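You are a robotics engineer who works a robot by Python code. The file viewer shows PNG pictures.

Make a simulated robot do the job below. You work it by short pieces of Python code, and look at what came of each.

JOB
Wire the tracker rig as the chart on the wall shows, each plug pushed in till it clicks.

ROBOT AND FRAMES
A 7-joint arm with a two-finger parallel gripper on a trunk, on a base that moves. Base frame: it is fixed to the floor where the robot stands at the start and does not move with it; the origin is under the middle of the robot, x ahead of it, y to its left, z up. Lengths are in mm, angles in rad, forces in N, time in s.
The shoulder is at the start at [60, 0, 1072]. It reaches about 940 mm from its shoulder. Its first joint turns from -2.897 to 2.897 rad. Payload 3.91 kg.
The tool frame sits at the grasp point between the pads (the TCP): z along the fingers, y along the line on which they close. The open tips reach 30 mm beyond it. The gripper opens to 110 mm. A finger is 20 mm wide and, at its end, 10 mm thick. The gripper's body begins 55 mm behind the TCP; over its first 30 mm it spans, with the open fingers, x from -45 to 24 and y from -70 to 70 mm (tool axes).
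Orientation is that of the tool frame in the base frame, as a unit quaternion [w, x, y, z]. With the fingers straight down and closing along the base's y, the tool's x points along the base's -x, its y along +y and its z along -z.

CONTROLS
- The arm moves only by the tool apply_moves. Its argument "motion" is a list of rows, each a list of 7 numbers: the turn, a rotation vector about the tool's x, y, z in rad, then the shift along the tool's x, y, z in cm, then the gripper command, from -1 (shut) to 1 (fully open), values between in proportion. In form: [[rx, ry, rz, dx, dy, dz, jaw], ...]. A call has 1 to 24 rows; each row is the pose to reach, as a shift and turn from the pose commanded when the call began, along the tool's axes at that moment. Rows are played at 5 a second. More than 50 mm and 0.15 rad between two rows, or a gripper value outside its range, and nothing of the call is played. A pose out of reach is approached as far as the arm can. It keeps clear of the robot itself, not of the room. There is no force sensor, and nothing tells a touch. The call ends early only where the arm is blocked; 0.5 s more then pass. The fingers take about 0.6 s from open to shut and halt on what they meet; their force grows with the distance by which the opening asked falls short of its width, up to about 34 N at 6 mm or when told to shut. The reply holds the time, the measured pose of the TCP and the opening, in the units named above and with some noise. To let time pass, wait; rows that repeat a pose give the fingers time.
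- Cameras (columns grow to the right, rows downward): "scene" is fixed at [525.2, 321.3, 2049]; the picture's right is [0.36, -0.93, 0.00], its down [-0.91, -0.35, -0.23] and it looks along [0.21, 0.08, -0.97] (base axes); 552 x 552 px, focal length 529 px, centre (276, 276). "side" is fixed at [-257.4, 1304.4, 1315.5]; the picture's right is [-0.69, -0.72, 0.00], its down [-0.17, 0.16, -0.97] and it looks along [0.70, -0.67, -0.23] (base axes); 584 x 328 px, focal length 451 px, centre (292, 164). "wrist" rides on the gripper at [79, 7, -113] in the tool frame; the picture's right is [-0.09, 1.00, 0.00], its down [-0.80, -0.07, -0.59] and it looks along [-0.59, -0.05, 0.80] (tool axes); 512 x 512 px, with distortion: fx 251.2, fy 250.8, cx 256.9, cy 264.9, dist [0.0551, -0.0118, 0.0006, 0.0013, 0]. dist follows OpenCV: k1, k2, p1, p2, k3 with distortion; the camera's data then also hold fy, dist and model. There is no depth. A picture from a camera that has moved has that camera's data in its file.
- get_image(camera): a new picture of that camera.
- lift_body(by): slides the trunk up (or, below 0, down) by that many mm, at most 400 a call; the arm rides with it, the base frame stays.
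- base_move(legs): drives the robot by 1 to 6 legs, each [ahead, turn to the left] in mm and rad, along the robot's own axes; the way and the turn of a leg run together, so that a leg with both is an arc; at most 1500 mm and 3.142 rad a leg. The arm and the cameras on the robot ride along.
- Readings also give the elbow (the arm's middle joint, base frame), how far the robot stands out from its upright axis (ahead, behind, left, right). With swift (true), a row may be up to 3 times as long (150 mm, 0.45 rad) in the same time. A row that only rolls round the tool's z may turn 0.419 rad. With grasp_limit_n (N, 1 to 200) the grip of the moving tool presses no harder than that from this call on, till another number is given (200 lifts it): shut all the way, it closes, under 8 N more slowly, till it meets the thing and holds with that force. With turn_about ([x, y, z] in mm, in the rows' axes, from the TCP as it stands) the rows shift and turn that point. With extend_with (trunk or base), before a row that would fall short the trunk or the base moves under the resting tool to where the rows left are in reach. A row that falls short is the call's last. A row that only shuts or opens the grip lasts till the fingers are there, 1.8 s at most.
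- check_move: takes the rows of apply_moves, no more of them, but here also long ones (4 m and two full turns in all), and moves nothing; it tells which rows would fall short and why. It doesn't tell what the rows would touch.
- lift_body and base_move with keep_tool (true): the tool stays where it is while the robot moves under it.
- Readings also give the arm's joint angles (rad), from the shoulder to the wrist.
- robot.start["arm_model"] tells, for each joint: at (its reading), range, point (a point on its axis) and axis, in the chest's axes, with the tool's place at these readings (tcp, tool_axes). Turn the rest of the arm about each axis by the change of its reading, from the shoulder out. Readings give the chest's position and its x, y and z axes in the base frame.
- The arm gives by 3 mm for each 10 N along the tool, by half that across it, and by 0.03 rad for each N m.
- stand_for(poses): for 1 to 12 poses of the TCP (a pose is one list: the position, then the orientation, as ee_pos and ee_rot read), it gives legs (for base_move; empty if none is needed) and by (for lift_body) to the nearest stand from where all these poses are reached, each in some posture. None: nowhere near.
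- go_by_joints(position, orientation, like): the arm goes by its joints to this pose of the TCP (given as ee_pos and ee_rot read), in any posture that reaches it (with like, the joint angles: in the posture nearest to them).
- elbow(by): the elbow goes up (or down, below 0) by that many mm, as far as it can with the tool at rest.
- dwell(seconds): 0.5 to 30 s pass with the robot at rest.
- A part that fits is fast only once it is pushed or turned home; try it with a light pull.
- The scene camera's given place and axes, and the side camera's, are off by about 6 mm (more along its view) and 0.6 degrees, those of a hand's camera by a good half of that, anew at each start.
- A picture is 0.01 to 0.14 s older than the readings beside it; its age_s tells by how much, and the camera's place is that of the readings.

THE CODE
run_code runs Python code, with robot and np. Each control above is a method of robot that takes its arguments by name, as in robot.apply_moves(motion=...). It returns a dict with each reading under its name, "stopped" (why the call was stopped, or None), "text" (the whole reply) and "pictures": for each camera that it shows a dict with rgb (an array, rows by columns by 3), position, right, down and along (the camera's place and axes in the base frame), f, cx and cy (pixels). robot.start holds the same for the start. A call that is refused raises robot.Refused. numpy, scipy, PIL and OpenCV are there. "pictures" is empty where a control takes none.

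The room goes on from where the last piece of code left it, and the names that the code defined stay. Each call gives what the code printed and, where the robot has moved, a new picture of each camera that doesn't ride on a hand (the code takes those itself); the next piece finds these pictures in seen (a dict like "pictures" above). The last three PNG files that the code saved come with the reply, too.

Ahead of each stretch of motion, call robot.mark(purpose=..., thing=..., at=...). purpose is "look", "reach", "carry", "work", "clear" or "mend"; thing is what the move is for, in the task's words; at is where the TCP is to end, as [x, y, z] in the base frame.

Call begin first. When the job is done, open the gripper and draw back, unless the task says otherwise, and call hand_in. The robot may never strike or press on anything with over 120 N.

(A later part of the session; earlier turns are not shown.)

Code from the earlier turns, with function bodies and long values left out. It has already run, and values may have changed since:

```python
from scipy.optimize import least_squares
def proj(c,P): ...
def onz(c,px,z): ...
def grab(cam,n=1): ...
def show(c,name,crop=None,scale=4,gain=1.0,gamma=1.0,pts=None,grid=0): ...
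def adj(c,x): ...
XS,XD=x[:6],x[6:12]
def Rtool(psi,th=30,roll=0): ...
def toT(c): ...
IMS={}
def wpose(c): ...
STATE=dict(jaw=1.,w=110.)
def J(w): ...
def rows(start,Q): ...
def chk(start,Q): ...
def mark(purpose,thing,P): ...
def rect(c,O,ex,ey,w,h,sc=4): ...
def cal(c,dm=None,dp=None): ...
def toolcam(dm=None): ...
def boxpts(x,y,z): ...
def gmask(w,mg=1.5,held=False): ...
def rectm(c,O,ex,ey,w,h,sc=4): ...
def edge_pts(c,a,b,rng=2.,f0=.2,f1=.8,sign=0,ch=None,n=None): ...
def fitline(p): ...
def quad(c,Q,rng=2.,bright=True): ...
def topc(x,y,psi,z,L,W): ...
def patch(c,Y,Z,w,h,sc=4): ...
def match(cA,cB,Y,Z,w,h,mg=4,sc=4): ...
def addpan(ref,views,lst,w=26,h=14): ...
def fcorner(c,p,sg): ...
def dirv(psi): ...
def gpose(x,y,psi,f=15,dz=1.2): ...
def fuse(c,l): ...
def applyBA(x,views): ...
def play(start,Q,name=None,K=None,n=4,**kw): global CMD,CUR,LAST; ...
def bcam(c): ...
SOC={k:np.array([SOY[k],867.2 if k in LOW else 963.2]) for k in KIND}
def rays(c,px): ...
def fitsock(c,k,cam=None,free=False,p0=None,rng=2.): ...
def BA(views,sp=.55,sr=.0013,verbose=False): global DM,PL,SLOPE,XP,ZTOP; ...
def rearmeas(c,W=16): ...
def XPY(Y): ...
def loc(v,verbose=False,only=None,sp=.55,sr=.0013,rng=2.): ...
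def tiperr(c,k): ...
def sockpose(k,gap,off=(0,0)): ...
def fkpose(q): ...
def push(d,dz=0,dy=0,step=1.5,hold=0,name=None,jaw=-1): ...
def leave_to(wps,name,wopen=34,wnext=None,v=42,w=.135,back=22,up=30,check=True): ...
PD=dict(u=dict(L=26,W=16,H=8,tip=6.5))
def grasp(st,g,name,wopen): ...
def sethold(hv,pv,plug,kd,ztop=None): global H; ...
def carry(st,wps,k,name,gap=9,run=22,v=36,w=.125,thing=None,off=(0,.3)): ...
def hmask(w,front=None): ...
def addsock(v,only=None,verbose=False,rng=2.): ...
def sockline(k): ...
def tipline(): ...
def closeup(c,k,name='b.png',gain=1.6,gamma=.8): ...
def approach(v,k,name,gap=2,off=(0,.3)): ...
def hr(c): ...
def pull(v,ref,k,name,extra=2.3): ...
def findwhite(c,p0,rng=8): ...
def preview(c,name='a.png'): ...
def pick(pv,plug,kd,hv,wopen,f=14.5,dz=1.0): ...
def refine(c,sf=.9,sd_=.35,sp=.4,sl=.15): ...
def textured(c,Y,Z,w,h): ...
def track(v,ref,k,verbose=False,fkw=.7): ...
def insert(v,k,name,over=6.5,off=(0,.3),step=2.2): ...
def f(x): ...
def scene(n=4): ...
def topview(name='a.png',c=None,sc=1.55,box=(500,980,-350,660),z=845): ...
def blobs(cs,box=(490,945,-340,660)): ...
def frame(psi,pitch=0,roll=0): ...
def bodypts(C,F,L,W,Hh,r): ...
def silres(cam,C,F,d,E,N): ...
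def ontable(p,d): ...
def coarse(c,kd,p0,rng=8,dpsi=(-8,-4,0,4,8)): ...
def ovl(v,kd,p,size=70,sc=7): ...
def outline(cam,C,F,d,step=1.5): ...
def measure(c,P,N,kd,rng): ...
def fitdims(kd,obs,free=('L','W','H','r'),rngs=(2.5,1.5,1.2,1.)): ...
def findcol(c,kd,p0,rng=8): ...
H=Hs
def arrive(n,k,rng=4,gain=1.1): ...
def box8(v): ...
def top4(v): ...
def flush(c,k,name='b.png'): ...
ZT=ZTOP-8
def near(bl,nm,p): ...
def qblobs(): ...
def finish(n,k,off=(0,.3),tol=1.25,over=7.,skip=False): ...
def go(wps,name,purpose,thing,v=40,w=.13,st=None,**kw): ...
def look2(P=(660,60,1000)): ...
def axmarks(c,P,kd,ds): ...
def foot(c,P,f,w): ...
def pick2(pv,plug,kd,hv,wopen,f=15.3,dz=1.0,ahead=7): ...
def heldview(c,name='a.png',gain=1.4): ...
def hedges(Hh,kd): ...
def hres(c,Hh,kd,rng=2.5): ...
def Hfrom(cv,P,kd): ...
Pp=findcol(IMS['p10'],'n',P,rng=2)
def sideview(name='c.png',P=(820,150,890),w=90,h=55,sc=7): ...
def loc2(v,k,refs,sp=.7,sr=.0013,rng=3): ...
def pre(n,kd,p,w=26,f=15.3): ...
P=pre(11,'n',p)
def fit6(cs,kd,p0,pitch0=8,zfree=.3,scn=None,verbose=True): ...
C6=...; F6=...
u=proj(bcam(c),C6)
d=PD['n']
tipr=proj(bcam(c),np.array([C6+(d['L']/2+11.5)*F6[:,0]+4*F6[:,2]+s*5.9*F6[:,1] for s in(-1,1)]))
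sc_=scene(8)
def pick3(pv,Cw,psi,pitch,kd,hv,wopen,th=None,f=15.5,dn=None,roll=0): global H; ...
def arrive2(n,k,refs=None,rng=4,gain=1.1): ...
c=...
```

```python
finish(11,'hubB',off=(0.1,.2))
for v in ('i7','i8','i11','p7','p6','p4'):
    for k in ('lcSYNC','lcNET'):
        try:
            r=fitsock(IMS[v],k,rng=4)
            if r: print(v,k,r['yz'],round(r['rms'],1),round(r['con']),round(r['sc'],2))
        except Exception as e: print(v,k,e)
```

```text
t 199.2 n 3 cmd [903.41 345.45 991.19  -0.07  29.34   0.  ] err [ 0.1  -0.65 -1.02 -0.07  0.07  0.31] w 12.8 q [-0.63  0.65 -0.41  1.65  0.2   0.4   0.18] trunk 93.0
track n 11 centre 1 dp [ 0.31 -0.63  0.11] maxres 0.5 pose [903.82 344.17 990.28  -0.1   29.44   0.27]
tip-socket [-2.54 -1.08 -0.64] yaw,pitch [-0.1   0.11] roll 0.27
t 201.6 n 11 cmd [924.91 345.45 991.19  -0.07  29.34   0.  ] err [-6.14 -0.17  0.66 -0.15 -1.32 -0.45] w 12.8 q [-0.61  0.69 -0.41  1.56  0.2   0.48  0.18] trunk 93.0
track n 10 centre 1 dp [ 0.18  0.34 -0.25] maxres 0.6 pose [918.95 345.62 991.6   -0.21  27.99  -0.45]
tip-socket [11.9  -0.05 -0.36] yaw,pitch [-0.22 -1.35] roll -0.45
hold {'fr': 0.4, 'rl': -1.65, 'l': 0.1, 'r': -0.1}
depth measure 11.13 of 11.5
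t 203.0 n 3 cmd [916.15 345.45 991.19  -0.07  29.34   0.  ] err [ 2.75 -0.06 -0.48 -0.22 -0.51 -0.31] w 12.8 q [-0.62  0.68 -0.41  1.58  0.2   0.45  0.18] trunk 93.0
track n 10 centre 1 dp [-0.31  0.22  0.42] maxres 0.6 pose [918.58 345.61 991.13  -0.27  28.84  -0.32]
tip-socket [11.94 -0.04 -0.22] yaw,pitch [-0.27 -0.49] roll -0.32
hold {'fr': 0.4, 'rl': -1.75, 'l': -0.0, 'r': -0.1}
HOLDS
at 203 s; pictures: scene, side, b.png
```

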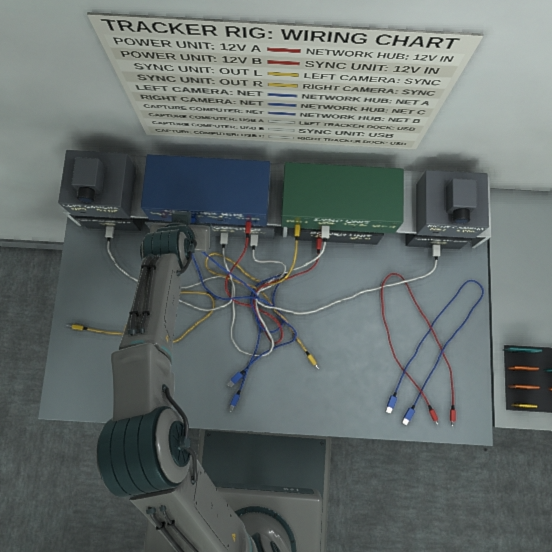

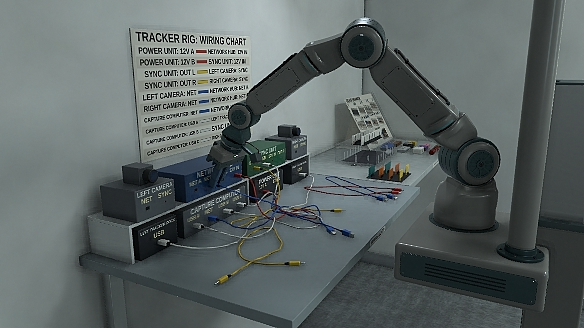

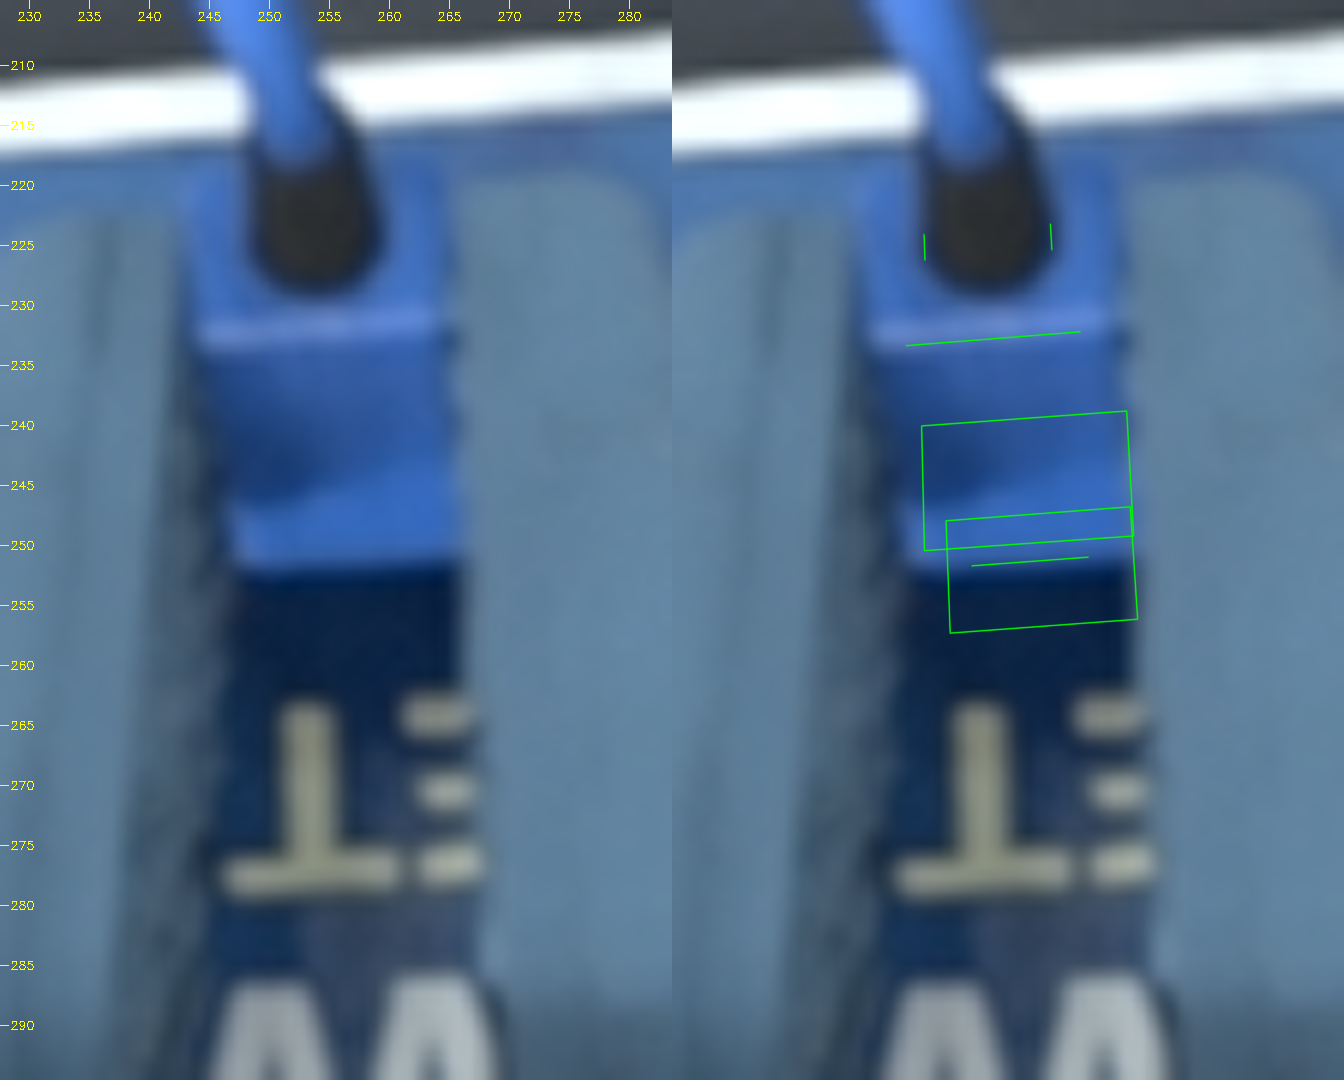

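```python
bl=blobs(scene())
p=near(bl,'yel',[662,62,-145]);print(p)
g=gpose(*p,f=15,dz=40)
STATE.update(next='yellow plug',sock=None)
c=leave_to([[800,300,1050,-25,30,0],[715,160,1030,-95,30,0],[680,85,960,p[2]+5,30,0],g],'p12',wopen=28,wnext=25,v=45)
P=pre(12,'s',p,22);topview('c.png',sc=2.2,box=(500,980,-200,450))
```

```text
red [936.8  64.1] axis 177 area 193
red [714.2 603.1] axis 84 area 177
red [671.6  69.5] axis 38 area 207
red [ 567.9 -244.5] axis 178 area 285
red [ 566.3 -202.1] axis 27 area 278
yel [714.2 603.2] axis 84 area 220
yel [671.6  69.5] axis 38 area 241
blue [622.6 234.4] axis 137 area 334
blue [ 589.7 -111.4] axis 159 area 341
blue [574.4 234.7] axis 157 area 252
blue [ 565.7 -149.8] axis 151 area 339
white [ 934.8 -211.9] axis 92 area 173
white [ 571.7 -104.7] axis 148 area 126
[ 671.57   69.54 -142.13]
t 208.8 n 22 cmd [ 683.41   78.75  911.8  -142.13   30.      0.  ] err [-2.17  1.63  3.01  0.19  0.26  0.03] w 25.5 q [-0.78  1.03 -1.16  1.94  0.55  1.1   1.82] trunk 93.0
loc [] dp [0. 0. 0. 0. 0. 0.] res [] pose [ 681.24   80.38  914.81 -141.94   30.26    0.03]
s plug [ 671.63   69.06 -142.06] rms 0.26 n 43
at 209 s; pictures: scene, side, a.png, b.png, c.png
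```

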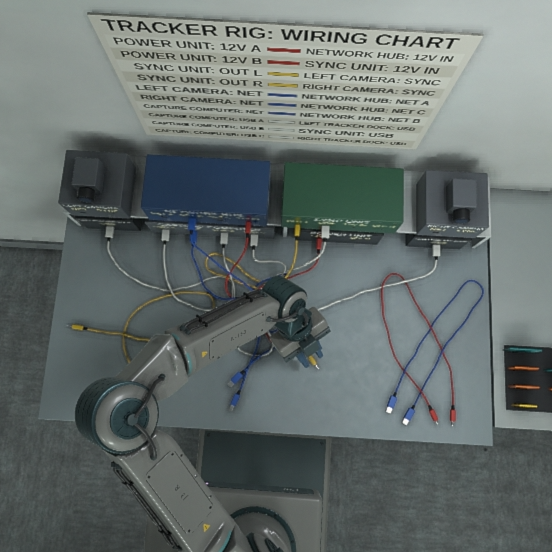

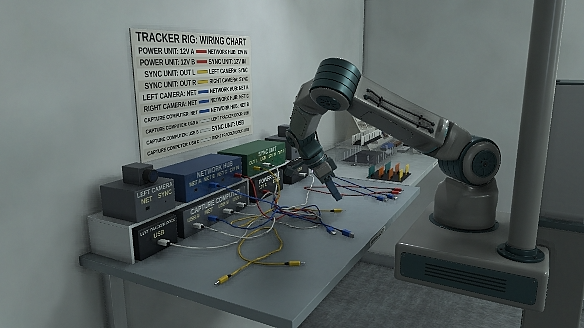

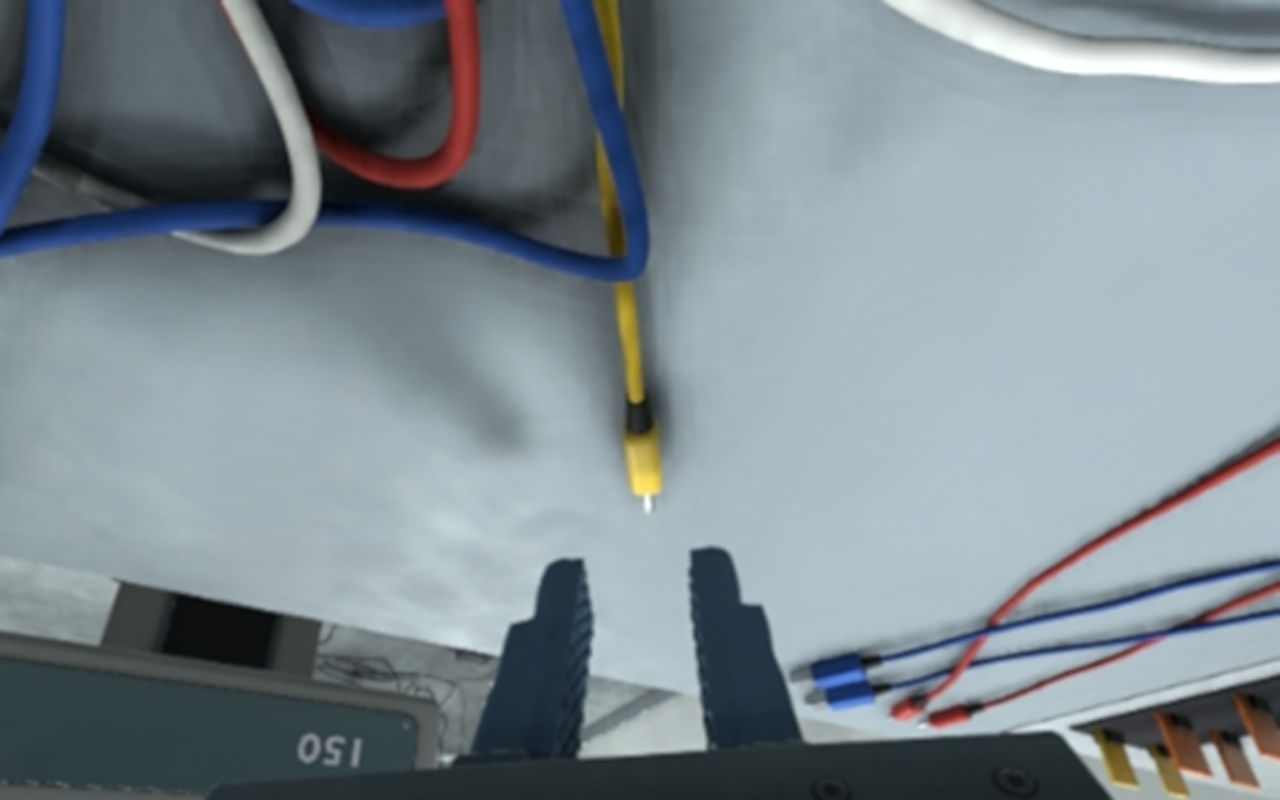

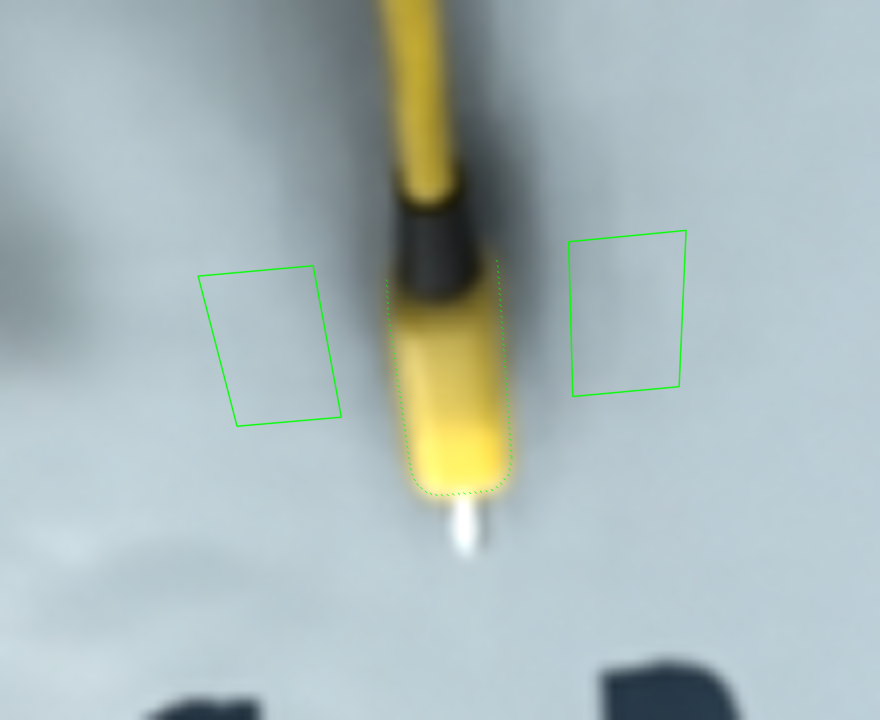

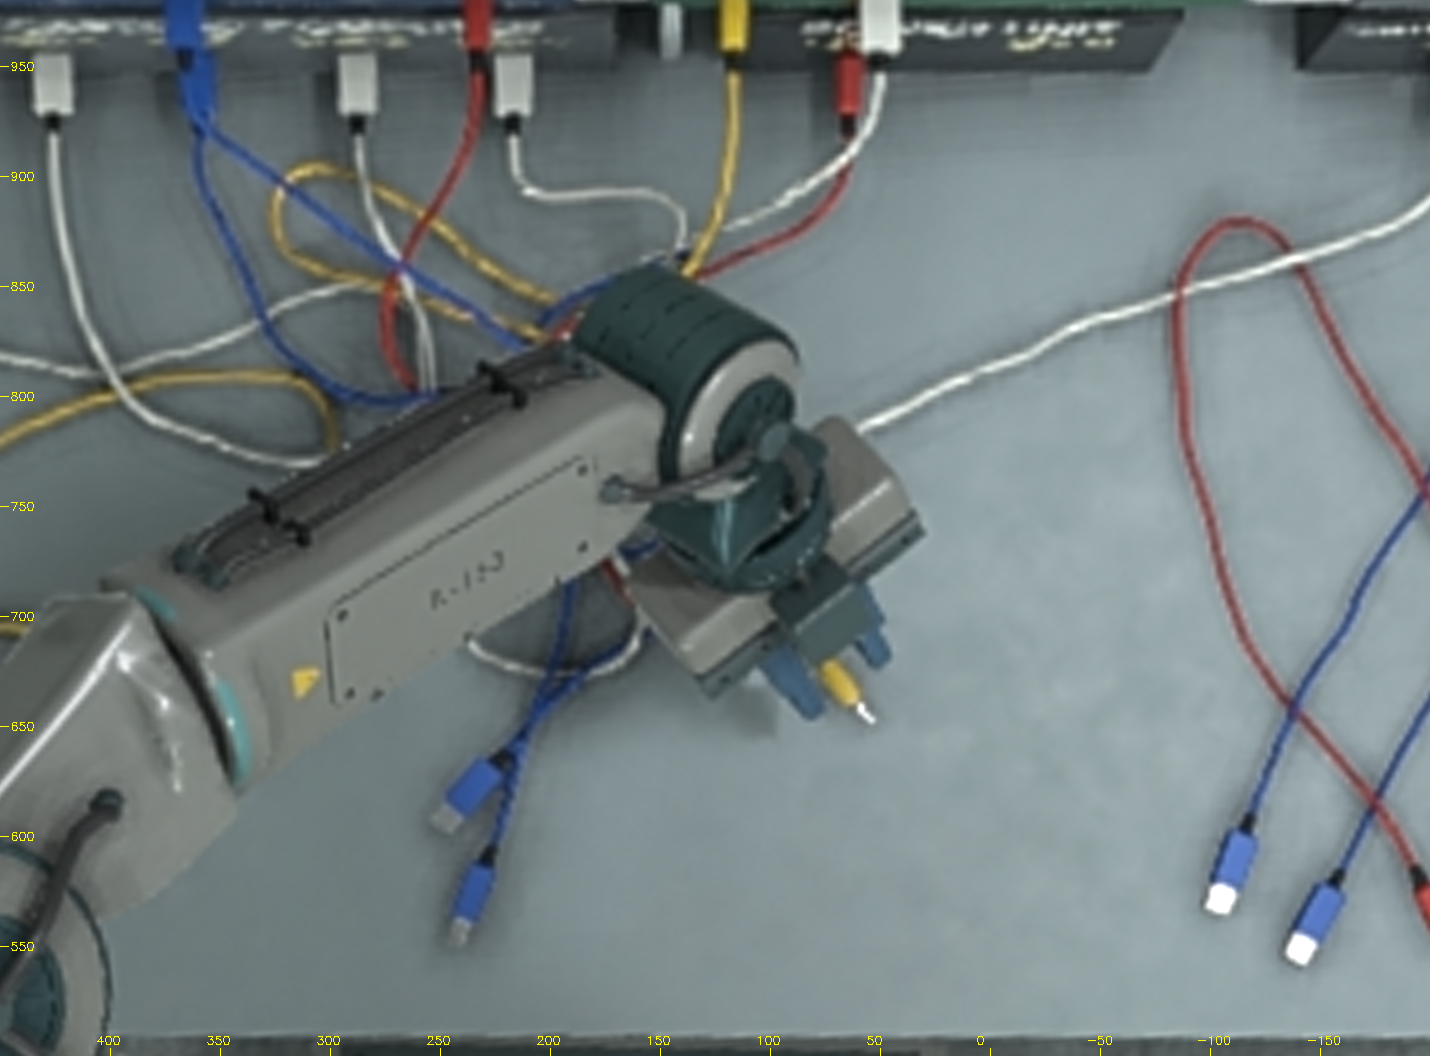

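```python
c=pick('p12',P,'s','h12',22,f=15.3)
if abs(LAST['gripper_width']-8.6)<.5:
    refine(c,sp=.5)
    STATE['thing']='yellow plug to LEFT CAMERA SYNC'
    c=go([[676,70,890,-141,30,0],[628,-10,905,-135,30,0]],'c12','carry',STATE['thing'],v=24,st=IMS['h12']['bpose'].copy())
    hr(c)
topview('a.png',sc=2.2,box=(500,980,-200,450));sideview('b.png',(820,190,890));show(c,'c.png',(0,0,512,320),2.2,gain=1.1)
```

```text
t 211.2 n 8 cmd [ 683.7    78.47  872.8  -142.06   30.      0.  ] err [ 1.58 -0.7  -1.67 -0.    0.27  0.04] w 8.6 q [-0.73  1.1  -1.09  1.92  0.61  1.04  1.83] trunk 93.0
pose [ 685.67   78.23  871.53 -142.03   30.29    0.03] fwd 16.70 down 25.73
res-ref {'fr': -1.0, 'rl': 0.35, 'l': 0.0, 'r': 0.2}
refine fwd,up,pitch,lat [-0.41 -0.21 -0.47 -0.01]
hold {'fr': -0.4, 'rl': 0.8, 'l': -0.1, 'r': 0.1}
t 213.1 n 7 cmd [ 628.  -10.  905. -135.   30.    0.] err [-1.82 -1.    0.21 -0.22 -0.35 -0.  ] w 8.6 q [-0.62  0.97 -1.15  2.11  0.52  0.82  1.54] trunk 93.0
elbow [444.9, 485.7, 1274.1]
hold {'fr': -0.5, 'rl': 0.6, 'l': 0.05, 'r': 0.4}
at 213 s; pictures: scene, side, a.png, b.png, c.png
```

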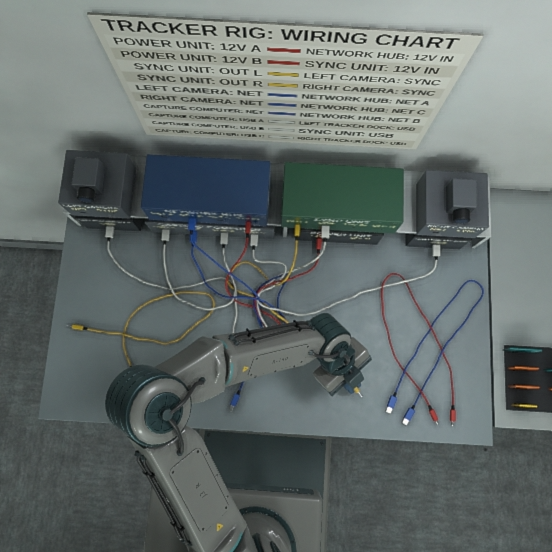

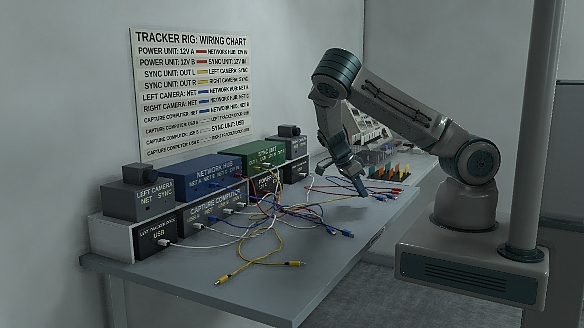

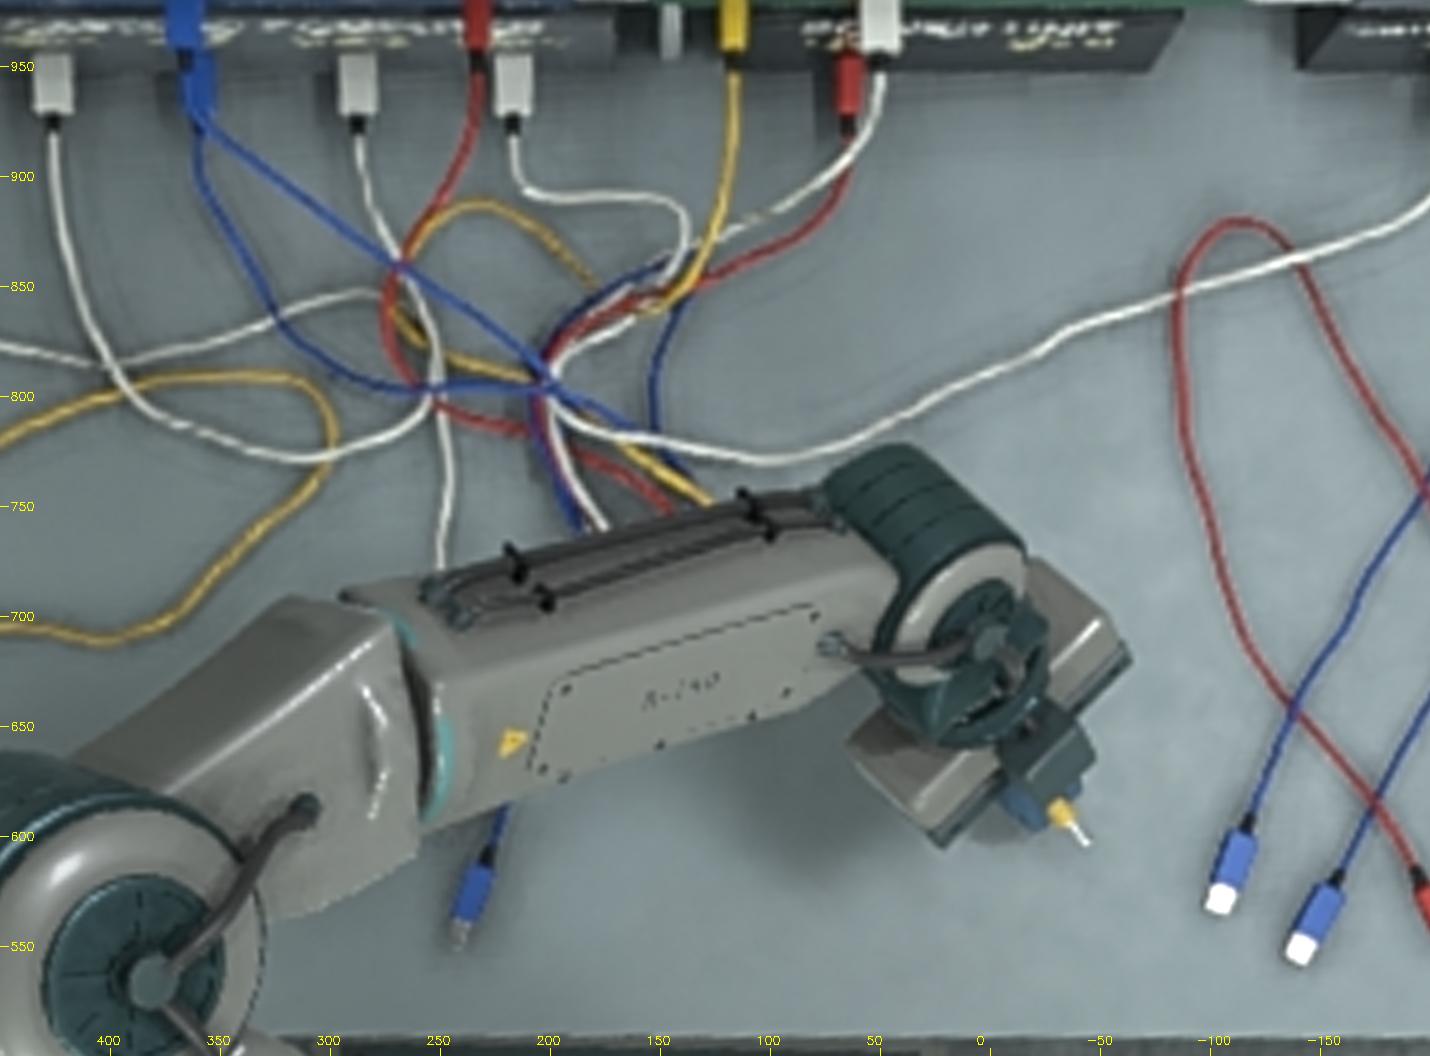

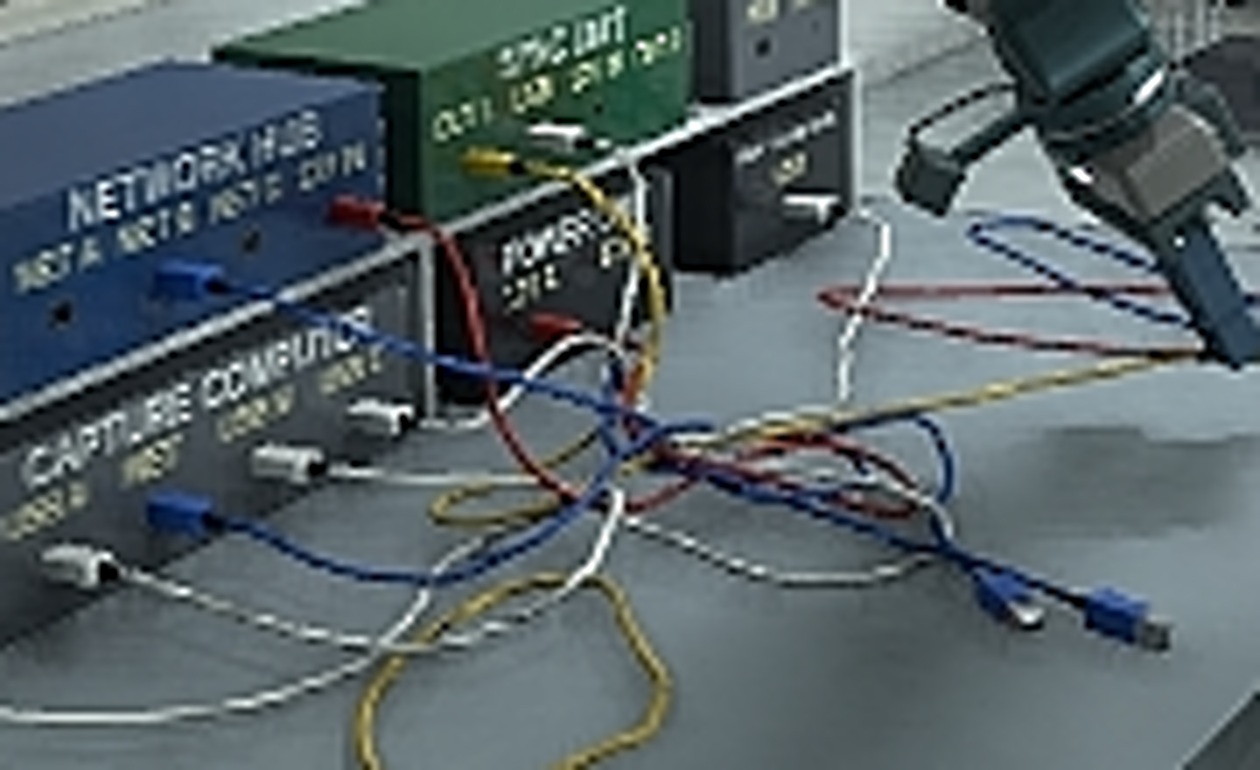

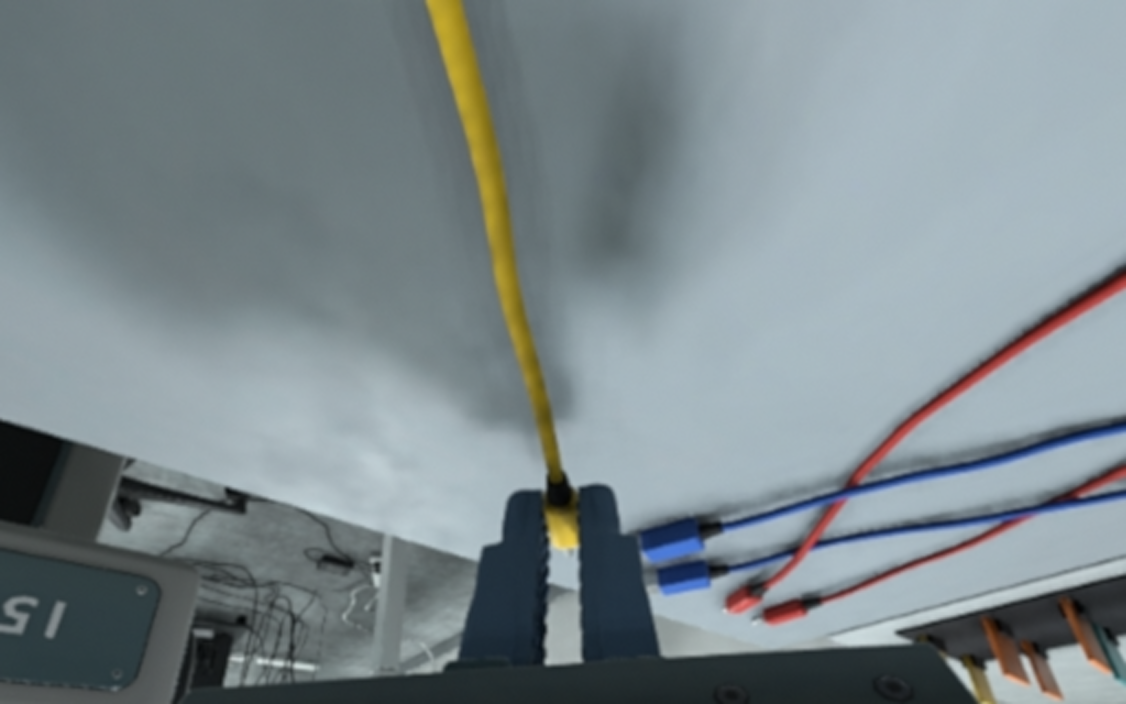

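```python
W=[[575,-75,912,-135,30,0],[545,-110,935,-133,30,0],[585,-60,1100,-110,30,0],[660,140,1195,-62,30,0],[730,360,1130,-22,30,0]]
c=go(W,'d12','carry',STATE['thing'],v=38)
hr(c)
topview('a.png',sc=2.2,box=(500,980,-100,550));sideview('b.png',(820,220,930),h=65);show(c,'c.png',(0,0,512,320),2.2,gain=1.1)
```

```text
t 217.9 n 22 cmd [ 730.  360. 1130.  -22.   30.    0.] err [ 0.54 -0.49  1.79 -0.03  0.17  0.1 ] w 8.6 q [-1.73  0.5  -1.47  1.93  0.22  0.75  0.62] trunk 93.0
elbow [173.4, 433.2, 1403.0]
hold {'fr': -0.6, 'rl': 0.3, 'l': -0.2, 'r': 0.5}
at 218 s; pictures: scene, side, a.png, b.png, c.png
```

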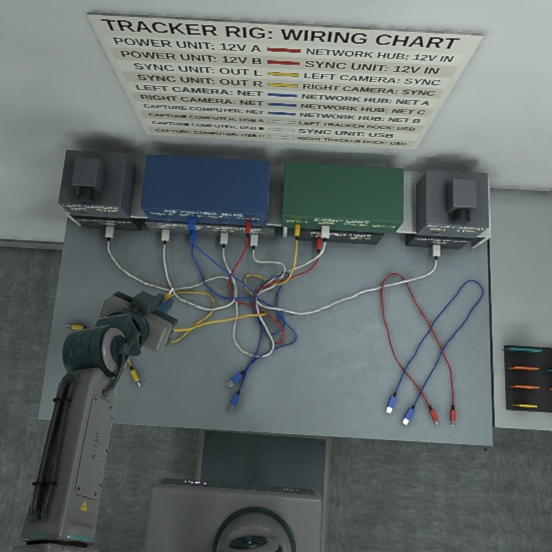

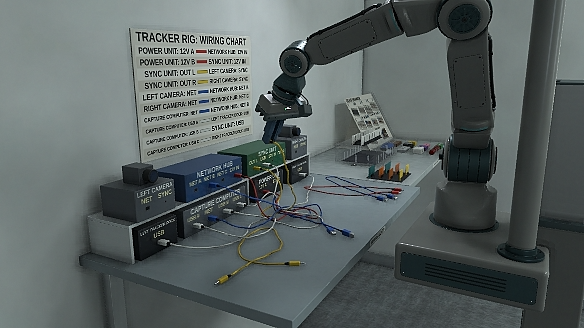

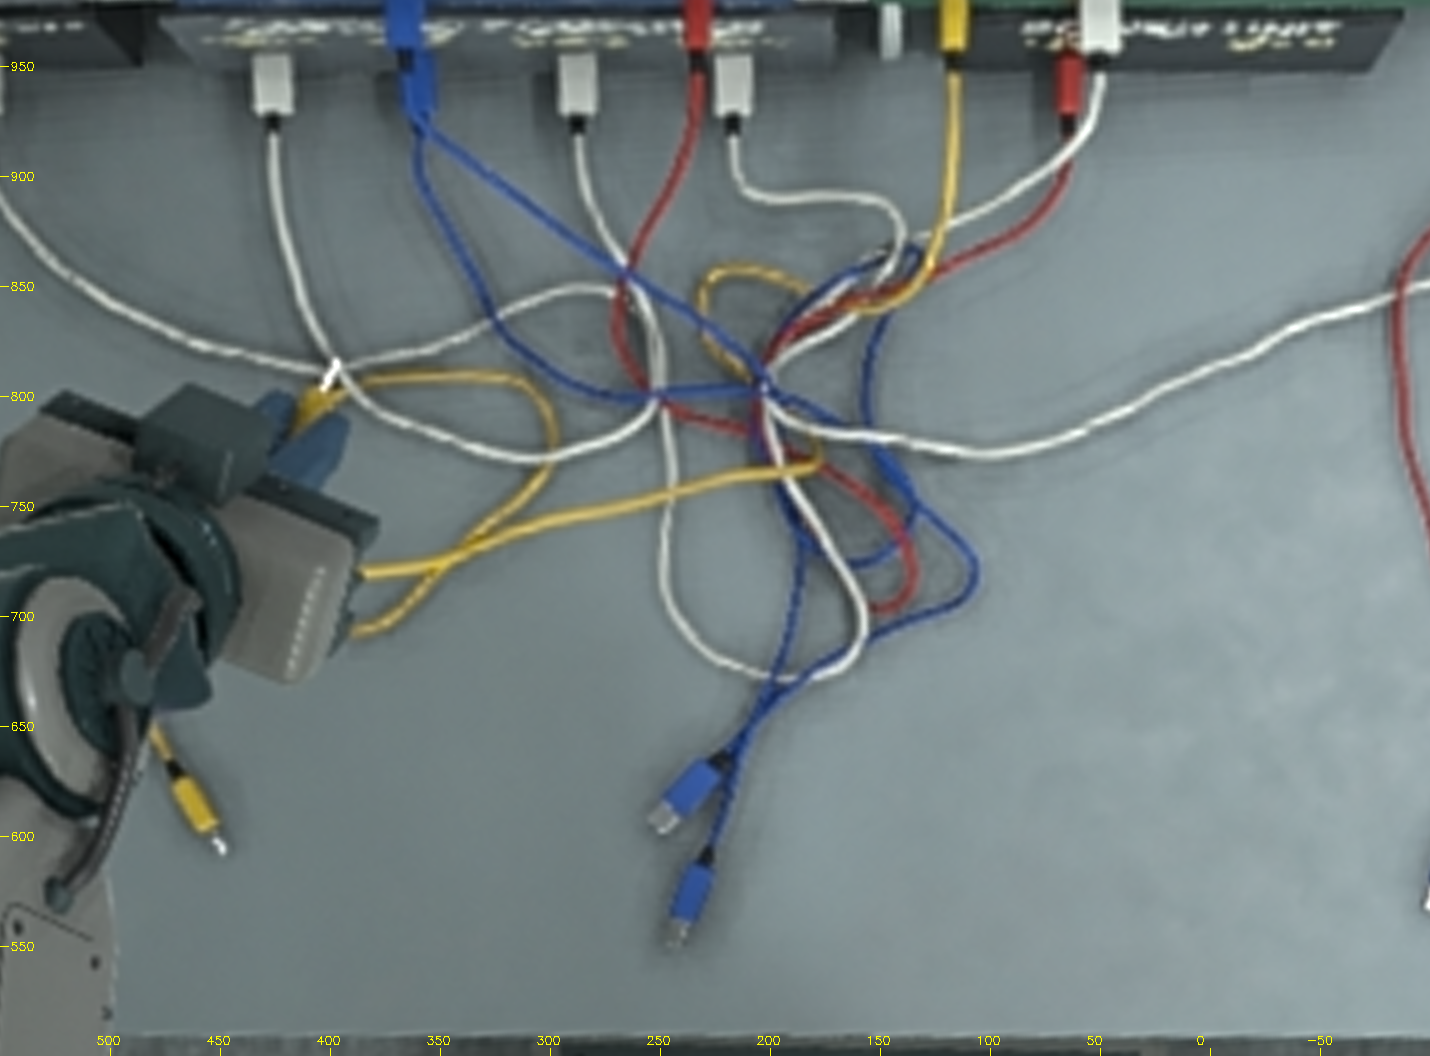

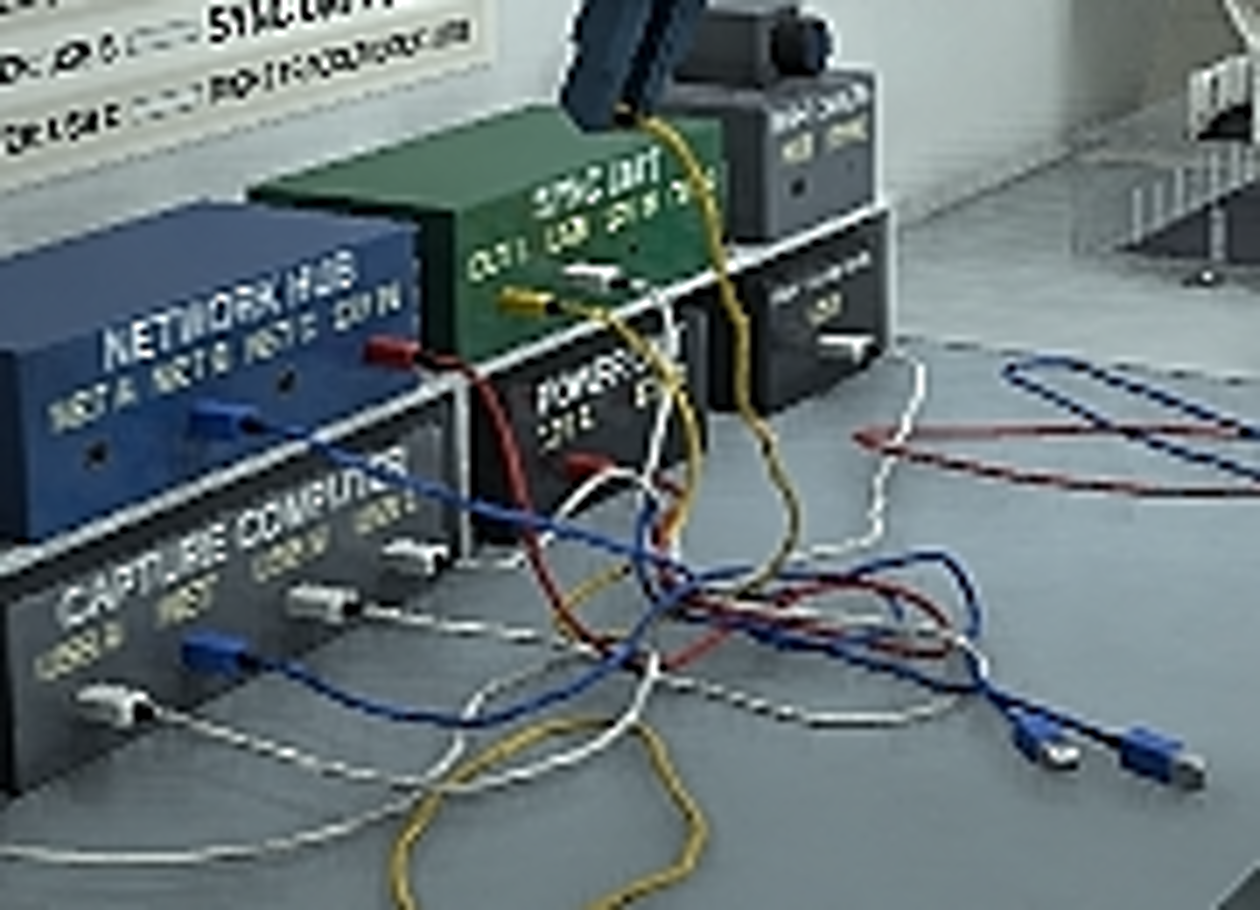

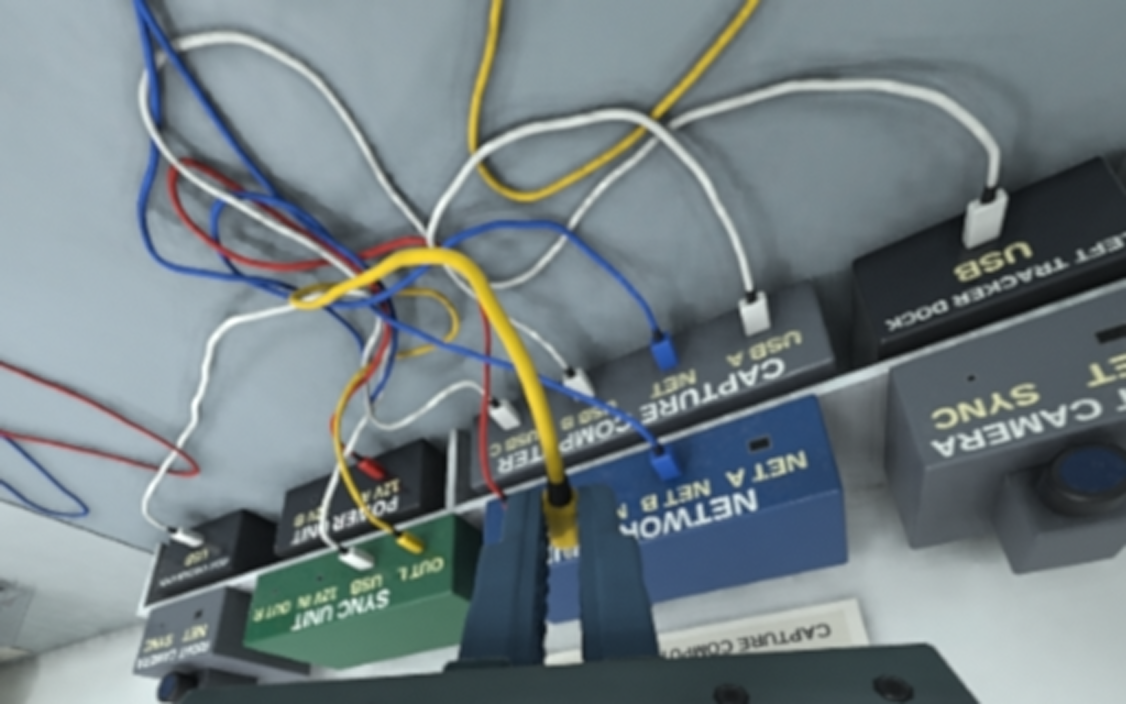

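```python
loc('d12',True,rng=4,only=['hubA','hubC','sy12','syR','pwB'])
for k in('lcSYNC',):
    c['mask'][:]=1;r=fitsock(c,k,rng=5);print(k,r)
cam=bcam(c)
for X in(940,948,960,980):
    dd=rays(cam,np.array([[497.7,212.7]]))[0];Pq=cam['position']+dd*(X-cam['position'][0])/dd[0];print(Pq,proj(toT(adj(grab('side',1),XD)),Pq))
sd=toT(adj(grab('side',6),XD));show(sd,'a.png',(95,150,195,235),10,gain=1.3,grid=10)
```

```text
   hubA [-0.56 -0.6 ] rms 2.9 con 82 frac 1.00 sc 0.57
  rej sy12 [-1.45  0.07] rms 1.8 con 57 frac 1.00 sc 0.33
  rej pwB [-1.15 -0.73] rms 1.0 con 57 frac 1.00 sc 0.30
loc ['hubA'] dp [ 0.13  0.2   0.18  0.22 -0.33  0.2 ] res [0.56 0.37] pose [ 730.67  359.71 1131.97  -22.01   30.19    0.12]
lcSYNC {'yz': array([519.98, 964.07]), 'px': array([440.97, 171.5 ]), 'rms': 1.40939555363235, 'con': 61.33342026394657, 'frac': 1.0, 'sc': np.float64(0.6658461778647771)}
[ 940.    547.22 1040.95] [159.25 173.57]
[ 948.    550.44 1037.28] [155.94 174.96]
[ 960.    555.29 1031.77] [151.01 177.04]
[ 980.    563.35 1022.59] [142.84 180.48]
at 218 s; pictures: a.png
```

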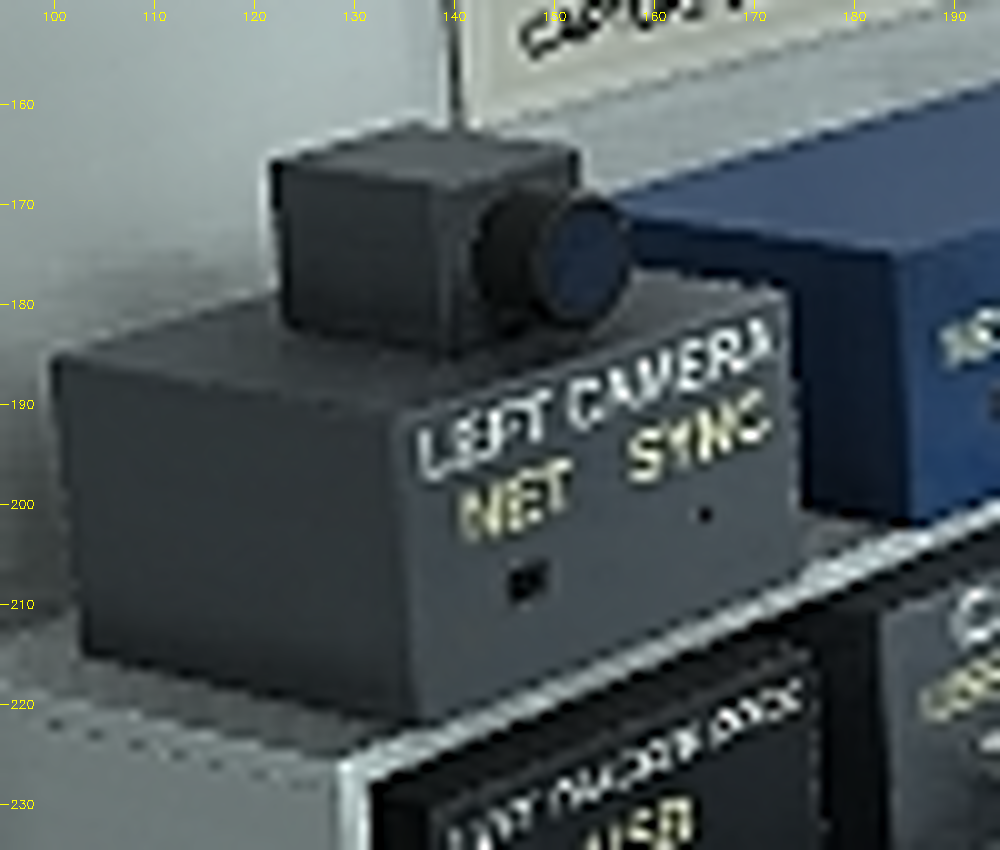

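```python
SOC['lcSYNC'][0]=520.05;SOC['lcNET'][0]=580.05
c=carry(STATE['m'].copy(),[[775,450,1070,-10,30,0],[825,515,1005,0,30,0]],'lcSYNC','i12',gap=12)
hr(c)
e=arrive2(12,'lcSYNC');topview('c.png',sc=2,box=(500,980,-50,650))
```

```text
t 221.4 n 12 cmd [892.83 520.12 990.35  -0.07  30.76   0.  ] err [ 1.65  0.04 -0.76 -0.17 -0.4  -0.14] w 8.6 q [-1.05  0.91 -0.77  1.33  0.46  0.64  0.33] trunk 93.0
elbow [319.5, 552.0, 1282.0]
hold {'fr': 0.2, 'rl': 0.5, 'l': -0.1, 'r': 0.3}
refine fwd,up,pitch,lat [ 0.27  0.05 -0.06 -0.03]
hold {'fr': -0.1, 'rl': 0.1, 'l': -0.1, 'r': 0.3}
   lcNET [-0.18 -0.41] rms 2.3 con 76 frac 1.00 sc 1.17
   hubA [-0.51 -0.42] rms 3.5 con 89 frac 1.00 sc 1.12
loc ['lcNET', 'hubA'] dp [ 0.57  0.22  0.29  0.17 -0.13  0.14] res [-0.09  0.29  0.3   0.01] pose [895.06 520.38 989.88  -0.24  30.37  -0.14]
tip-socket [-9.68  0.05 -0.44] yaw,pitch [-0.24 -0.45] roll -0.14
at 221 s; pictures: scene, side, b.png, a.png, c.png
```

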